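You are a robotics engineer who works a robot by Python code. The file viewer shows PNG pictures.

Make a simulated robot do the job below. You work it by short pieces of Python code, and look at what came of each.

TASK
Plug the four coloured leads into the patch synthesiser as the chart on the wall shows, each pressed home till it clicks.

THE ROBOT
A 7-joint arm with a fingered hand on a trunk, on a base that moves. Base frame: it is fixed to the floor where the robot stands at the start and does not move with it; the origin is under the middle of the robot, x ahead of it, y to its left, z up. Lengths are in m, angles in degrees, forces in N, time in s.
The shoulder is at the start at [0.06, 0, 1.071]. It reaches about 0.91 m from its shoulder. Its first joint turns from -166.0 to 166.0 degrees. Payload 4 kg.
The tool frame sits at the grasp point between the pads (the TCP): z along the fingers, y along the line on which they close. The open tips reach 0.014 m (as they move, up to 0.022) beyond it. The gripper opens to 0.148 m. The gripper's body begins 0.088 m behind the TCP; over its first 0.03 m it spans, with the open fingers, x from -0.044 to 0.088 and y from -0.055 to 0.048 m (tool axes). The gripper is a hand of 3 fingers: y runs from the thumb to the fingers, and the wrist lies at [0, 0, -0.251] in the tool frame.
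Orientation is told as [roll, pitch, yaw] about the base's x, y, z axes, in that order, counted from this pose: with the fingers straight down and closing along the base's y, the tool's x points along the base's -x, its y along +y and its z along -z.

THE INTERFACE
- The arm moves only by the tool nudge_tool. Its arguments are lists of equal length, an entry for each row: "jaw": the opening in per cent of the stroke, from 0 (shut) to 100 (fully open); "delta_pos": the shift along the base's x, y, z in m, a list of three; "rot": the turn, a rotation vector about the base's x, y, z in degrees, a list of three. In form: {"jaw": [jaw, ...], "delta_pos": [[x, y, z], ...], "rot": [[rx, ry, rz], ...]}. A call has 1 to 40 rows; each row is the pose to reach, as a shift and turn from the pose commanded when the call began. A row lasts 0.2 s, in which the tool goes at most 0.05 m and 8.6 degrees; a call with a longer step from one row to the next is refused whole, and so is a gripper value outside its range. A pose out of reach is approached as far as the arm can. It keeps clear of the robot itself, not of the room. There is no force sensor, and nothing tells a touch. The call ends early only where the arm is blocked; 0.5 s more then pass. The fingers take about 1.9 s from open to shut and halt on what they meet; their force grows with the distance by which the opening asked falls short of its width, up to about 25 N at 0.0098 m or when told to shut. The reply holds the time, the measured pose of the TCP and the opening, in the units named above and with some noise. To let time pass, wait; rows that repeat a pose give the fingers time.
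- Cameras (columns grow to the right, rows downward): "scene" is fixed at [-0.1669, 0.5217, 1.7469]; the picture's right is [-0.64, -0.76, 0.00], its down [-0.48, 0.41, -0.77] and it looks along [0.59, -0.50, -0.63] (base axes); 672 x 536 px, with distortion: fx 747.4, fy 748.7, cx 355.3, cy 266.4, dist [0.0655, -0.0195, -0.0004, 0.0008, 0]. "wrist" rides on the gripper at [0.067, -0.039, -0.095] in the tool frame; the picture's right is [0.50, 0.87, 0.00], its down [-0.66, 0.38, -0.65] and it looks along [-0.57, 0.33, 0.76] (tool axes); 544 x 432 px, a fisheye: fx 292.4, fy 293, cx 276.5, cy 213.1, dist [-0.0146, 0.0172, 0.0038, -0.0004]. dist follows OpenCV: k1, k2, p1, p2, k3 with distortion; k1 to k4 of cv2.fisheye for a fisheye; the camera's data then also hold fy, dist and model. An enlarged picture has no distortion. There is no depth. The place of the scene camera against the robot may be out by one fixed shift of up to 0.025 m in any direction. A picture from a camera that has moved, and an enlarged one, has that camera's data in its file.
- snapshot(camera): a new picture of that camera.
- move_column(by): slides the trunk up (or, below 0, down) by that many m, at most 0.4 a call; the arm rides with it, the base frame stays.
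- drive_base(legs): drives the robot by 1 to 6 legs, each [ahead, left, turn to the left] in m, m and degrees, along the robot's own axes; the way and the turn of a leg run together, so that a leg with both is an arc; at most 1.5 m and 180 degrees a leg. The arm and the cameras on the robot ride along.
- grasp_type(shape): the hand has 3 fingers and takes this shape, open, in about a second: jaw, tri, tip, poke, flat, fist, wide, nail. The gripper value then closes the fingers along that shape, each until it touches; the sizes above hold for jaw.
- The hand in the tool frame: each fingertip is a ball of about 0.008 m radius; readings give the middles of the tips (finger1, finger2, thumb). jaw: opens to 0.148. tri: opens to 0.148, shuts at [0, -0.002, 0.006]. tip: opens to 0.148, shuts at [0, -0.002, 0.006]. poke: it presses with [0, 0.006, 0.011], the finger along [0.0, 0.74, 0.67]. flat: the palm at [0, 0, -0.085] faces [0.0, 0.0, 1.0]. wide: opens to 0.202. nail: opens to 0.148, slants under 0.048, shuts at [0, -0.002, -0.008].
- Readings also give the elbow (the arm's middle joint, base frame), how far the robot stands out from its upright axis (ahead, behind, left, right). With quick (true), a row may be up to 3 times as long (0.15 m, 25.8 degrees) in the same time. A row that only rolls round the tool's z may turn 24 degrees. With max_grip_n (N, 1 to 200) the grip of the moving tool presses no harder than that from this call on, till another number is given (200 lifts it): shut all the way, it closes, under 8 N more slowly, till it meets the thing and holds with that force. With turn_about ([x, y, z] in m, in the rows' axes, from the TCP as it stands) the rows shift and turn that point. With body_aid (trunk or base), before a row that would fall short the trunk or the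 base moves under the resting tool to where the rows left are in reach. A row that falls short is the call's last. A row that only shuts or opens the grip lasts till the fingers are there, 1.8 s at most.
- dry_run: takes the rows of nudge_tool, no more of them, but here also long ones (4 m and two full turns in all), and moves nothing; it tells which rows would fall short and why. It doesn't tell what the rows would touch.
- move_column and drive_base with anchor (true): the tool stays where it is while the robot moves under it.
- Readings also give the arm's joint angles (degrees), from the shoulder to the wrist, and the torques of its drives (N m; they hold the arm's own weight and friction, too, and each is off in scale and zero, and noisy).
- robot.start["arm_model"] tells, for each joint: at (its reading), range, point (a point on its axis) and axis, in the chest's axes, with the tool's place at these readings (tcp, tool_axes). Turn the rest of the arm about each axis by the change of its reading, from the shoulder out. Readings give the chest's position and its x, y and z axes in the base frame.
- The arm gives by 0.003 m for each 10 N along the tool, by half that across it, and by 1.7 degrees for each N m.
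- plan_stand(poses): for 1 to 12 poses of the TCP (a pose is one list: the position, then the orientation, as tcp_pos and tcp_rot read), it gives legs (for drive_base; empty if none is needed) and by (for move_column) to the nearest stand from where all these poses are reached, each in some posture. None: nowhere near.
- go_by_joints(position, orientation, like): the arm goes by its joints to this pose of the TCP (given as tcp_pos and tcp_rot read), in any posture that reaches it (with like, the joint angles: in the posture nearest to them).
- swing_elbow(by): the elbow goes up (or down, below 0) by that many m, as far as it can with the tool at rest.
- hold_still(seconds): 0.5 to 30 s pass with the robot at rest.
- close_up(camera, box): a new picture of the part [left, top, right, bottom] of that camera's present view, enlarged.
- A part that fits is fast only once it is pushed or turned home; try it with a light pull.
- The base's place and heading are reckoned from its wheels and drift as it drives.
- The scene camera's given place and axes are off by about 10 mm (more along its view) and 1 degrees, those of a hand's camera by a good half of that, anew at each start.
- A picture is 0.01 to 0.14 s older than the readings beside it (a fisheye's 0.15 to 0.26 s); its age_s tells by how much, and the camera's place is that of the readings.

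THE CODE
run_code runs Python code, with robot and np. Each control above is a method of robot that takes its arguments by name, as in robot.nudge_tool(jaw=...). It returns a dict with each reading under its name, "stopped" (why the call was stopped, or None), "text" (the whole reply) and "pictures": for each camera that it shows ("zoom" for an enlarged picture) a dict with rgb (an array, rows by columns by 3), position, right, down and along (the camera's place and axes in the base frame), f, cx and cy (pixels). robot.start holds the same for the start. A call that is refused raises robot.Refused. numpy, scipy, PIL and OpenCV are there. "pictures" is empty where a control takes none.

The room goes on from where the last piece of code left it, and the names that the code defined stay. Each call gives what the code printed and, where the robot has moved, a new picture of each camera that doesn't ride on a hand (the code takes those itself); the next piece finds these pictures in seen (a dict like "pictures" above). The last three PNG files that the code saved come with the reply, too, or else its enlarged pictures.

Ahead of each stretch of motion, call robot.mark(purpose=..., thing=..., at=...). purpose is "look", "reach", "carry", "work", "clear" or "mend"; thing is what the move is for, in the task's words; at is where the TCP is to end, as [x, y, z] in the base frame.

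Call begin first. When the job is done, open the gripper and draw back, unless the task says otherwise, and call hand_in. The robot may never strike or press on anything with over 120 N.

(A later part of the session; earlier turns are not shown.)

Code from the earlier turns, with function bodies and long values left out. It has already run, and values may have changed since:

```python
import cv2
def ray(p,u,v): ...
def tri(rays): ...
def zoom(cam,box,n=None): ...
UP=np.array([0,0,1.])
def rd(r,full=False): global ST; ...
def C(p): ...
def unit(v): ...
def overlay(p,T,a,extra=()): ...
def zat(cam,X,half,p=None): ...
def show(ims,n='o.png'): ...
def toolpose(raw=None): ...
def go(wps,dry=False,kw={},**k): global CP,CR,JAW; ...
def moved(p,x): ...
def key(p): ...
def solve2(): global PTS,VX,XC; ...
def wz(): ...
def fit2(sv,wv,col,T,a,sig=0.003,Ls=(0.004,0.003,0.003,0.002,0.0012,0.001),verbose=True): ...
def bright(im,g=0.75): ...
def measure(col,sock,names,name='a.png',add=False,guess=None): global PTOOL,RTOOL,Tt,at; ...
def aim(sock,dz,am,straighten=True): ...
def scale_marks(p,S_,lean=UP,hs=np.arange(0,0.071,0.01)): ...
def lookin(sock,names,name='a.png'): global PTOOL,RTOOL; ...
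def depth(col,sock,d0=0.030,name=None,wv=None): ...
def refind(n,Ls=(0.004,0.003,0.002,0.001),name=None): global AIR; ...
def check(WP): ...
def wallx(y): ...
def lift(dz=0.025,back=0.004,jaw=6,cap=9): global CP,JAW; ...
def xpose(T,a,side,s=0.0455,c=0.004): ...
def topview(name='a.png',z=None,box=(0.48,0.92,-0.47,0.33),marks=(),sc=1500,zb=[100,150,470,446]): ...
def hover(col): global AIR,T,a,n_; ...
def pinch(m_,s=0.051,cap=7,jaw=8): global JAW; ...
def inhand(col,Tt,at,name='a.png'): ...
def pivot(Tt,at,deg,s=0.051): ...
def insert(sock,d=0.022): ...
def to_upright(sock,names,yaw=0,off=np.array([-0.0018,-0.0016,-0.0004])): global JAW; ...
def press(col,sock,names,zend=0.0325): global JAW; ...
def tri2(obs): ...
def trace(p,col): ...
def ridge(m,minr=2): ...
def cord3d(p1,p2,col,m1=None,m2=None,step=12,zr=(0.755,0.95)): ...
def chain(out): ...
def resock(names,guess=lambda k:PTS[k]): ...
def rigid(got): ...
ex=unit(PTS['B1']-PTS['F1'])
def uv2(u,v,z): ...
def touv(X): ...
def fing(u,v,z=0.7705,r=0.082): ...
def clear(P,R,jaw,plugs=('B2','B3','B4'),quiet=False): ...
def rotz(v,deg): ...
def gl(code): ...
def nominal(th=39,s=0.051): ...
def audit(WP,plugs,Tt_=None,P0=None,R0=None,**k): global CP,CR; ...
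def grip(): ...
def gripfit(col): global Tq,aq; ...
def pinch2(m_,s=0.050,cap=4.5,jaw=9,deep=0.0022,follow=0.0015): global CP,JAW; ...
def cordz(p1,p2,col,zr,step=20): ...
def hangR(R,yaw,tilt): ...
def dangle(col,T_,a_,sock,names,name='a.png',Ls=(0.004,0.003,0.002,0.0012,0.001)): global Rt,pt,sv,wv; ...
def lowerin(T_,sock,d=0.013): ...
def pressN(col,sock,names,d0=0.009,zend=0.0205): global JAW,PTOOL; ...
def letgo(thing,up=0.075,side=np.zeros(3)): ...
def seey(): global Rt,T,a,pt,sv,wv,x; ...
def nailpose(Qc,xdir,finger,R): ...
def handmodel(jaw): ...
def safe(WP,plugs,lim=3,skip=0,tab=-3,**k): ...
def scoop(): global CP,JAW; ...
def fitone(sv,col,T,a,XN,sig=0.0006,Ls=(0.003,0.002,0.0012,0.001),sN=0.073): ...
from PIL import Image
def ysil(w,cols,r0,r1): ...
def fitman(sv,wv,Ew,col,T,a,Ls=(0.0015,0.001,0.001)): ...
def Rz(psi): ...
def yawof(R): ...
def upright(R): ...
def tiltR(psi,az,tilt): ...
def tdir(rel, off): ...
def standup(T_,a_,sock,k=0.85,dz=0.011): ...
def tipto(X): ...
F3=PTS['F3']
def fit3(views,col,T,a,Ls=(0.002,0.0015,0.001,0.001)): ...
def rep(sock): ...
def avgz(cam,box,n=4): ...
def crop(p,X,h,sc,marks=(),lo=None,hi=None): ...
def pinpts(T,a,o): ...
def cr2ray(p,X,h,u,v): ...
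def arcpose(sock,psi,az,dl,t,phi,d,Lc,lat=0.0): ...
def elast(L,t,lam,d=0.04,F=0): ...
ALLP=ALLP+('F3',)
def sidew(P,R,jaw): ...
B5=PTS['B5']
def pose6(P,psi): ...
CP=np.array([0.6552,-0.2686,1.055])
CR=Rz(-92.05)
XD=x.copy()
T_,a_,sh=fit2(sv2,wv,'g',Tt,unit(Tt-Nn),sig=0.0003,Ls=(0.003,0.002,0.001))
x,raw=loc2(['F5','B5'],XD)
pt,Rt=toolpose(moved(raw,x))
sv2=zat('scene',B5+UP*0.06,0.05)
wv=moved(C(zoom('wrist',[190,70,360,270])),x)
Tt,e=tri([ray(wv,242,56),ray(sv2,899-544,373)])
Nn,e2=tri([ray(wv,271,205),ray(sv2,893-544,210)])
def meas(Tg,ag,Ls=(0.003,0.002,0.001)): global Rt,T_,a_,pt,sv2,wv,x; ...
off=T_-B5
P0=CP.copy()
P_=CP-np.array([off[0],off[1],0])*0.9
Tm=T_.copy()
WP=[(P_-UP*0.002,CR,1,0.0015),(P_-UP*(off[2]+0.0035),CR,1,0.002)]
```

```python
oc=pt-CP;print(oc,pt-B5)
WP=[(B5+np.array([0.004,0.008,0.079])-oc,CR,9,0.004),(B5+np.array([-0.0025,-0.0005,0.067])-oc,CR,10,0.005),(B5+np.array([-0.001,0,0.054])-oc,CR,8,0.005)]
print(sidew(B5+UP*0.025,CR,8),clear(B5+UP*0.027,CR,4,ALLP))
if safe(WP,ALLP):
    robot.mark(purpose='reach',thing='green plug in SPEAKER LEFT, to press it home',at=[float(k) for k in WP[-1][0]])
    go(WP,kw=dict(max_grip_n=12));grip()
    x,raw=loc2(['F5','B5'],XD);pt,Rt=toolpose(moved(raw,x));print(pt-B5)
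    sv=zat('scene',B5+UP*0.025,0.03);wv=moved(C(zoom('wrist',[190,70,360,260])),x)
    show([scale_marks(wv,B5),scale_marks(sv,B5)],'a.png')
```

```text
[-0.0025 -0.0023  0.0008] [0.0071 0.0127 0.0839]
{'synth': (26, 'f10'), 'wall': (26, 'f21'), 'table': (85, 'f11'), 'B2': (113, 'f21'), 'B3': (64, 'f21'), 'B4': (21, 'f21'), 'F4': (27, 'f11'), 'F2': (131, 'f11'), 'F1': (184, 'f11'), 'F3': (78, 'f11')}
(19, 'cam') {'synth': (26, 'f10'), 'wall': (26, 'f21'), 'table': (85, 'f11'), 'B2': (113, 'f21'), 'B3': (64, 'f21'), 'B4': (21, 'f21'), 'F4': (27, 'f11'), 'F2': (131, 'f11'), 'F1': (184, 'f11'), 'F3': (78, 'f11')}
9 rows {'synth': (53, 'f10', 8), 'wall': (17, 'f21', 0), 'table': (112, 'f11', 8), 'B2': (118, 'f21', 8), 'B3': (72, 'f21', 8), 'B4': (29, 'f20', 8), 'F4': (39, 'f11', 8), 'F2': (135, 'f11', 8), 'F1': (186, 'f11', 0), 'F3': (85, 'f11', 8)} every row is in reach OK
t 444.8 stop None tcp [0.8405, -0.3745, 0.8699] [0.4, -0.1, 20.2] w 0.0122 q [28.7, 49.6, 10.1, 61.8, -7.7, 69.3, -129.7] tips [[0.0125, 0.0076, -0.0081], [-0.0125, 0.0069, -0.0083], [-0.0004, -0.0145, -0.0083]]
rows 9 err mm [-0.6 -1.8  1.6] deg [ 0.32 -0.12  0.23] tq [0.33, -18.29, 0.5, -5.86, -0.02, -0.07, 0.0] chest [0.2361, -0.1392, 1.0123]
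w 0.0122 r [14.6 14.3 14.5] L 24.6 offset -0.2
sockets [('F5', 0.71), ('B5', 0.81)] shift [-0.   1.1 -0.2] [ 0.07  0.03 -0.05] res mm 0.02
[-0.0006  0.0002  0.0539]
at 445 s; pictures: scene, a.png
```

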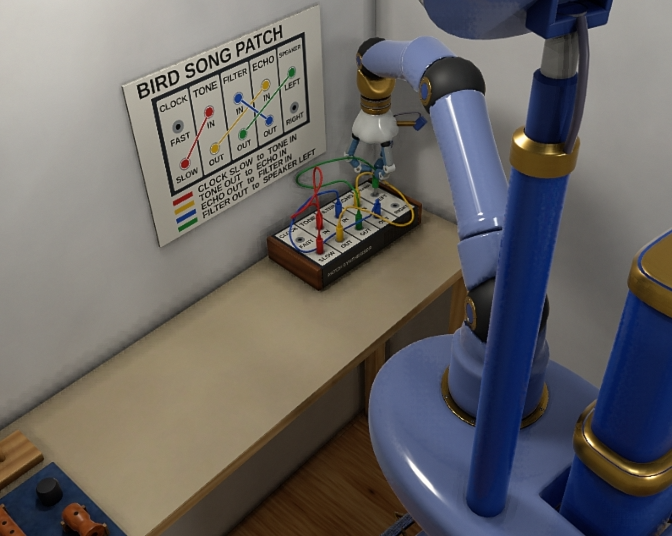

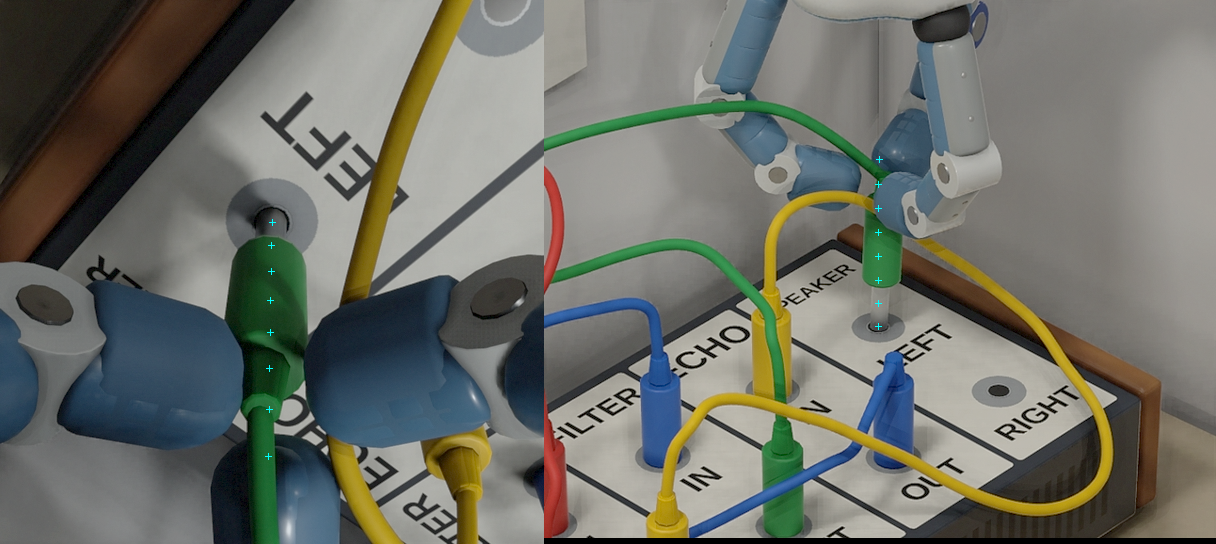

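```python
d=B5-pt;P1=CP+np.array([d[0],d[1],0]);h0=(pt-B5)[2]
robot.mark(purpose='work',thing='press green plug home',at=[float(k) for k in B5+UP*0.028])
go([(P1-UP*(h0-0.0505),CR,4,0.002)],kw=dict(max_grip_n=12));grip();tq0=np.array(ST['joint torques'])
go([(P1-UP*(h0-0.0198),CR,4)],v=0.005);grip();print('dtq',np.array(ST['joint torques'])-tq0)
x,raw=loc2(['F5'],XD);pt,Rt=toolpose(moved(raw,x));print(pt-B5)
sv=zat('scene',B5+UP*0.025,0.03);wv=moved(C(zoom('wrist',[190,70,360,260])),x)
show([scale_marks(wv,B5),scale_marks(sv,B5)],'a.png')
d,im=depth('g','B5');show([im],'b.png')
```

```text
t 445.8 stop None tcp [0.8411, -0.3758, 0.8674] [0.4, -0.1, 20.2] w 0.0082 q [28.7, 49.8, 10.1, 62.1, -7.8, 68.8, -129.7] tips [[0.0087, 0.005, -0.0099], [-0.0069, 0.0034, -0.0114], [0.0006, -0.0098, -0.0097]]
rows 2 err mm [-2.  -1.8  0.3] deg [ 0.31 -0.2   0.23] tq [0.22, -17.97, 0.77, -6.12, 0.07, -0.02, 0.03] chest [0.2361, -0.1392, 1.0123]
w 0.0082 r [10.   7.7  9.8] L 15.3 offset -1.3
t 447.9 stop None tcp [0.8404, -0.3758, 0.8443] [0.1, -0.5, 20.1] w 0.0091 q [28.8, 51.3, 10.0, 63.5, -8.1, 65.5, -129.5] tips [[0.0087, 0.0057, -0.01], [-0.0071, 0.0051, -0.0103], [0.0006, -0.0098, -0.0097]]
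rows 7 err mm [ 0.  -1.4  7.6] deg [ 0.18 -0.45  0.17] tq [0.82, -8.74, -0.67, -0.3, -0.2, 0.49, 0.06] chest [0.2353, -0.1405, 1.0104]
w 0.0091 r [10.4  8.7  9.8] L 16.8 offset -1.1
dtq [ 0.6   9.23 -1.44  5.82 -0.27  0.51  0.03]
sockets [('F5', 0.68)] shift [-0.3  0.8  0.4] [0.06 0.02 0.  ] res mm 0.01
[0.0003 0.0001 0.0264]
B5 depth mm 29.91 lo 10 -0.01 hi 0 None
at 448 s; pictures: scene, a.png, b.png
```

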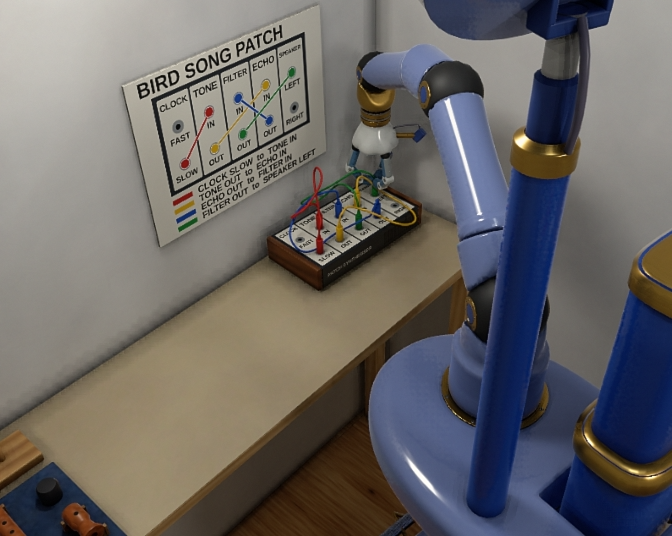

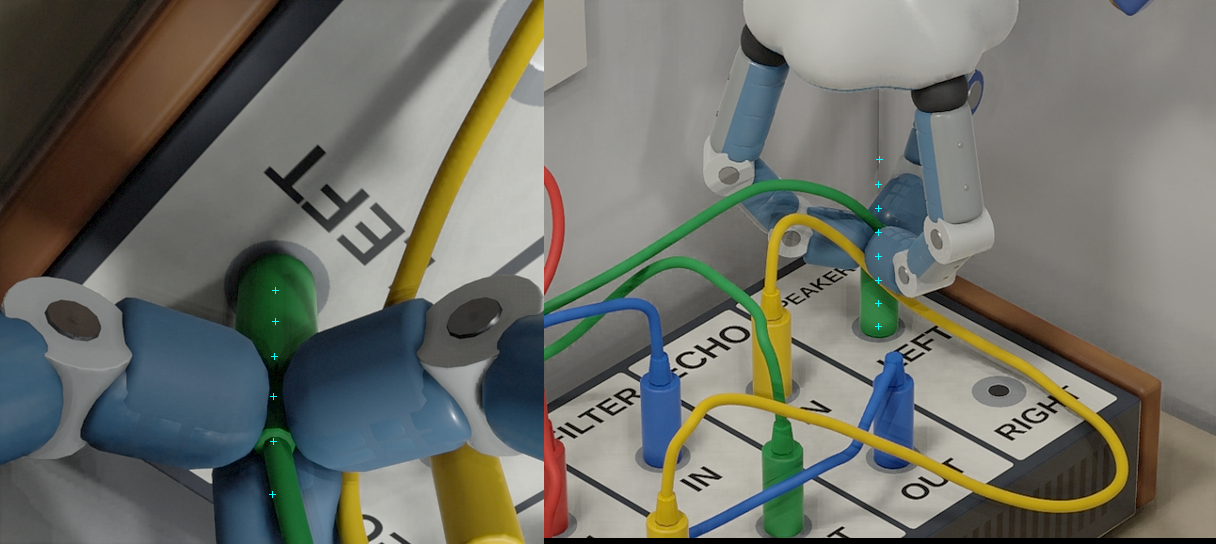

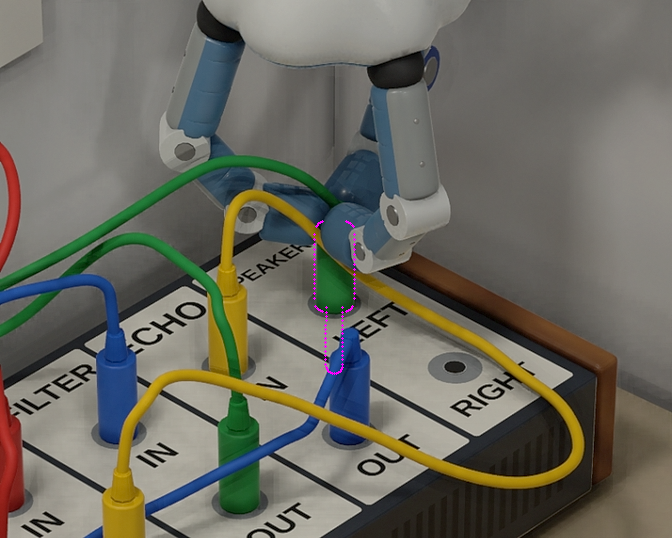

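```python
WP=[(CP+UP*0.009,CR,10,0.004),(CP+UP*0.018,Rz(12),22,0.006),(CP+UP*0.04+np.array([0.002,-0.005,0]),Rz(0),34,0.012),(CP+UP*0.10+np.array([-0.005,-0.005,0]),Rz(-3),42,0.02)]
print([sidew(w_[0]+oc,w_[1],w_[2]) for w_ in WP])
if safe(WP,ALLP):
    robot.mark(purpose='clear',thing='green plug in SPEAKER LEFT',at=[float(k) for k in WP[-1][0]])
    go(WP)
    w=robot.snapshot(camera='wrist')['pictures']['wrist'];Image.fromarray(bright(w['rgb'])).resize((1088,864)).save('b.png')
    sv=zat('scene',F3+UP*0.04+ex*0.03,0.19);Image.fromarray(bright(sv['rgb'])).save('a.png')
```

```text
[(18, 'cam'), (21, 'th1'), (19, 'th1'), (22, 'th1')]
10 rows {'synth': (20, 'f10', 0), 'wall': (11, 'f21', 5), 'table': (79, 'f11', 0), 'B2': (111, 'f21', 0), 'B3': (62, 'f21', 0), 'B4': (20, 'f21', 0), 'F4': (23, 'f11', 0), 'F2': (122, 'f11', 4), 'F1': (174, 'f11', 4), 'F3': (71, 'f11', 4)} every row is in reach OK
t 450.4 stop None tcp [0.8354, -0.3811, 0.935] [-0.1, -0.1, -2.5] w 0.0561 q [27.0, 45.7, 5.9, 56.7, -4.2, 77.6, -109.5] tips [[0.0339, 0.02, 0.0002], [-0.0343, 0.0195, 0.0005], [-0.0002, -0.0385, 0.0]]
rows 10 err mm [-1.7 -1.8  0.7] deg [ 0.02 -0.17  0.41] tq [-0.05, -17.16, 0.43, -6.63, -0.02, 0.12, 0.0] chest [0.2371, -0.1397, 1.0114]
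at 450 s; pictures: scene, b.png, a.png
```

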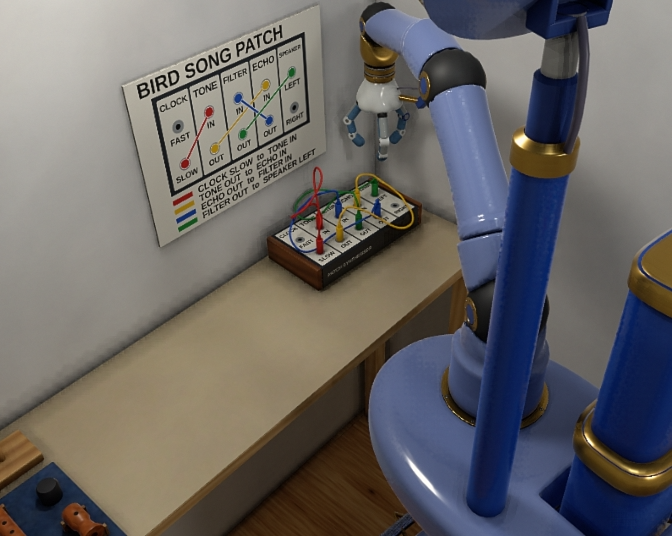

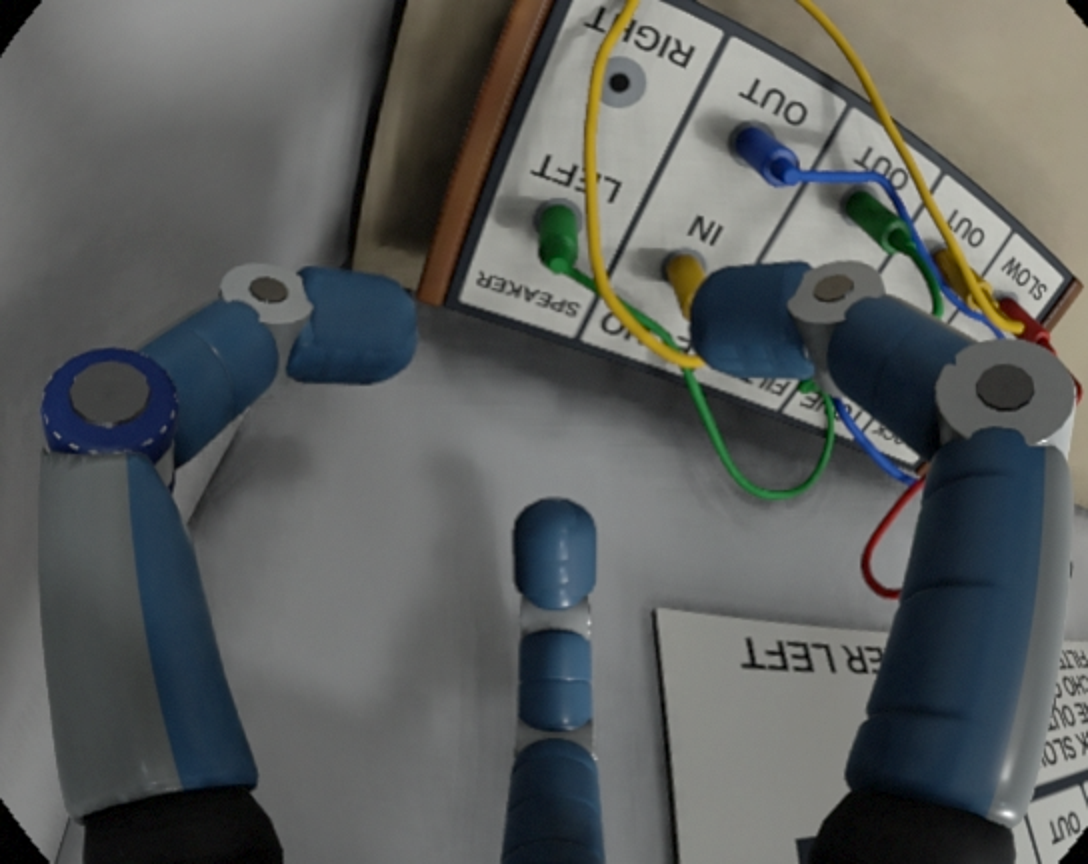

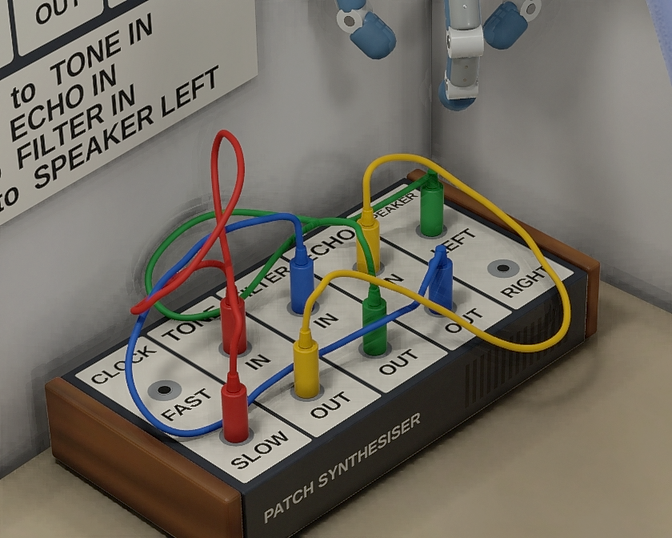

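```python
PL=[('r','F1'),('r','B2'),('y','F2'),('y','B4'),('b','F4'),('b','B3'),('g','F3'),('g','B5')]
tiles=[]
for c_,s_ in PL:
    d,im=depth(c_,s_);p=zat('scene',PTS[s_]+UP*0.015,0.02)
    t_,_=crop(p,PTS[s_]+UP*0.02,75,2.2,[(pinpts(PTS[s_]-UP*0.03,-UP,p['position']),(255,0,255))],lo=5);cv2.putText(t_,s_,(5,20),0,0.7,(0,255,255),2);tiles.append(t_)
Image.fromarray(np.vstack([np.hstack(tiles[:4]),np.hstack(tiles[4:])])).save('a.png')
z=zoom('scene',[90,0,400,248]);Image.fromarray(z['rgb']).save('b.png')
```

```text
F1 depth mm 29.44 lo 10 -0.0 hi 10 -0.59
B2 depth mm 29.33 lo 10 -0.01 hi 8 -0.1
F2 depth mm 29.13 lo 10 0.0 hi 10 -0.71
B4 depth mm 29.01 lo 6 -0.09 hi 4 -0.58
F4 depth mm 29.59 lo 6 0.14 hi 10 -0.3
B3 depth mm 29.54 lo 6 0.09 hi 10 -0.3
F3 depth mm 29.53 lo 10 -0.03 hi 10 -0.14
B5 depth mm 29.82 lo 10 -0.0 hi 5 -0.08
at 450 s; pictures: a.png, b.png
```

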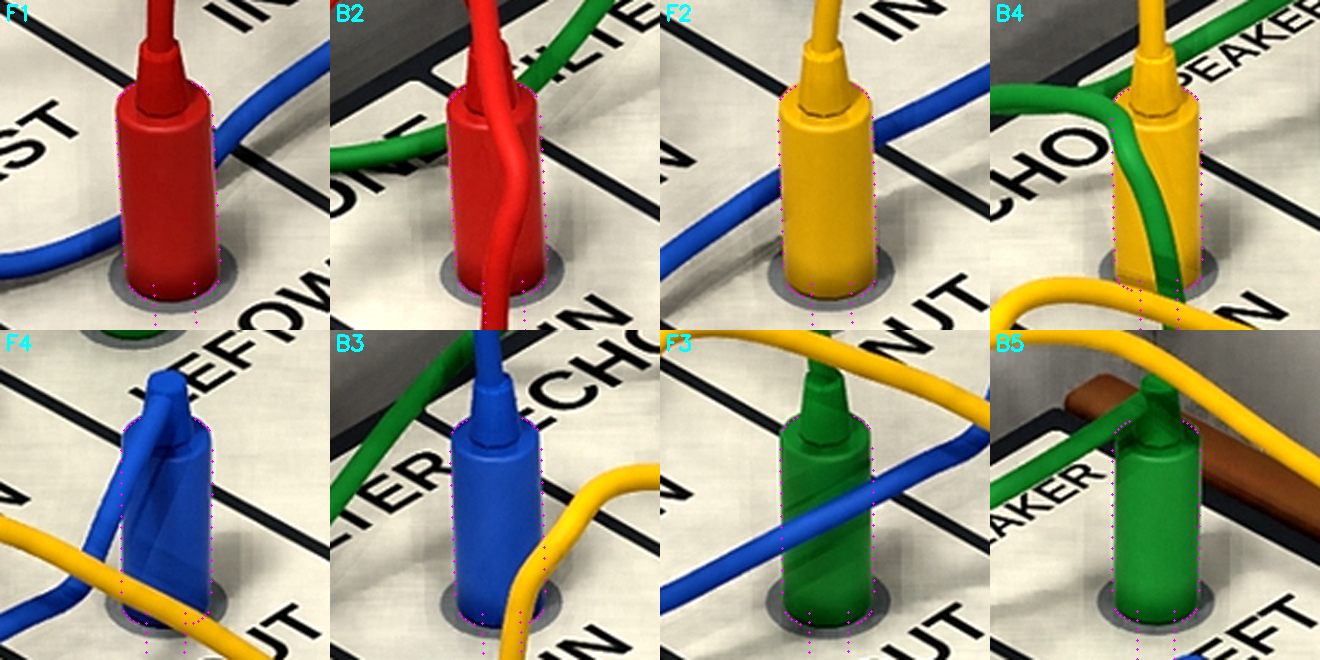

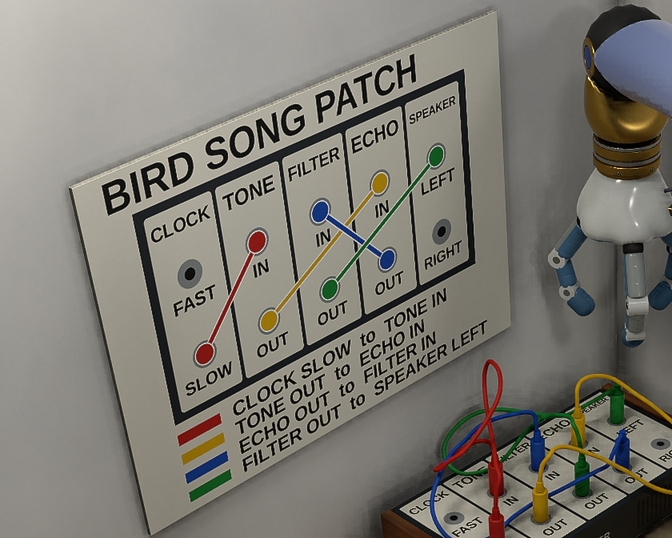

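```python
WP=[(np.array([0.78,-0.345,0.99]),Rz(-5),55,0.035),(np.array([0.61,-0.24,1.06]),Rz(-10),100,0.04)]
print([sidew(w_[0]+oc,w_[1],w_[2]) for w_ in WP])
if safe(WP,ALLP):
    robot.mark(purpose='clear',thing='patch synthesiser',at=[float(k) for k in WP[-1][0]])
    go(WP)
    for c_,s_ in PL: depth(c_,s_)
    sv=zat('scene',F3+UP*0.04+ex*0.03,0.19);Image.fromarray(bright(sv['rgb'])).save('a.png')
```

```text
[(65, 'th1'), (179, 'th0')]
9 rows {'synth': (116, 'f10', 0), 'wall': (26, 'f21', 0), 'table': (188, 'f11', 0), 'B2': (150, 'f10', 0), 'B3': (110, 'f10', 0), 'B4': (82, 'f20', 0), 'F4': (76, 'f10', 0), 'F2': (142, 'f10', 1), 'F1': (184, 'f10', 2), 'F3': (103, 'f10', 0)} every row is in reach OK
t 452.7 stop None tcp [0.6071, -0.2402, 1.0605] [0.0, -0.4, -9.6] w 0.1266 q [26.0, -5.7, 7.3, 108.8, 0.9, 76.4, -99.4] tips [[0.0661, 0.038, 0.006], [-0.0664, 0.0382, 0.0067], [-0.0002, -0.0752, 0.0048]]
rows 9 err mm [-1.2 -0.8  1.8] deg [ 0.07 -0.31  0.38] tq [0.19, -6.03, -0.48, -6.62, -0.02, 0.05, -0.01] chest [0.237, -0.1396, 1.0114]
F1 depth mm 29.42 lo 10 -0.04 hi 10 -0.59
B2 depth mm 29.32 lo 10 -0.01 hi 7 -0.07
F2 depth mm 29.09 lo 10 0.04 hi 10 -0.73
B4 depth mm 28.93 lo 5 0.09 hi 2 -0.43
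F4 depth mm 29.55 lo 6 0.14 hi 10 -0.38
B3 depth mm 29.54 lo 6 0.09 hi 10 -0.3
F3 depth mm 29.48 lo 10 -0.03 hi 10 -0.22
B5 depth mm 29.82 lo 10 -0.04 hi 5 -0.08
at 453 s; pictures: scene, a.png
```

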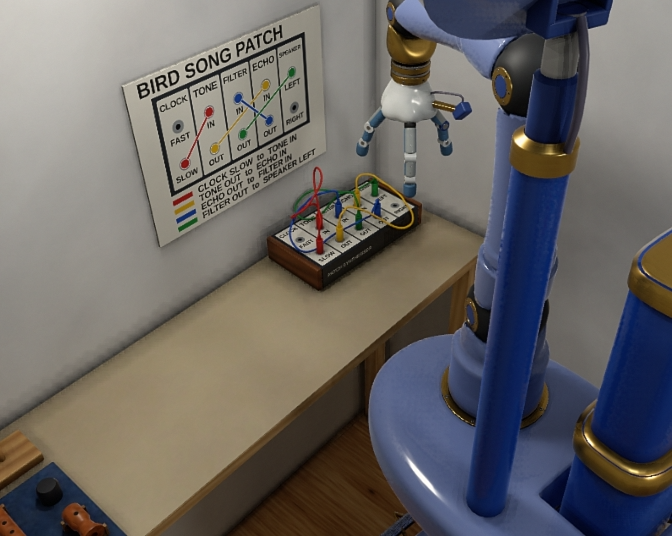

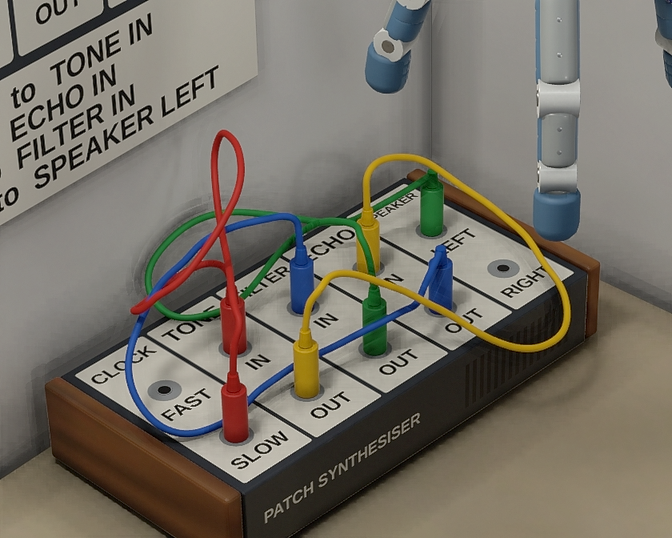

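Request:
hand_in()

```text
Handed in.
```

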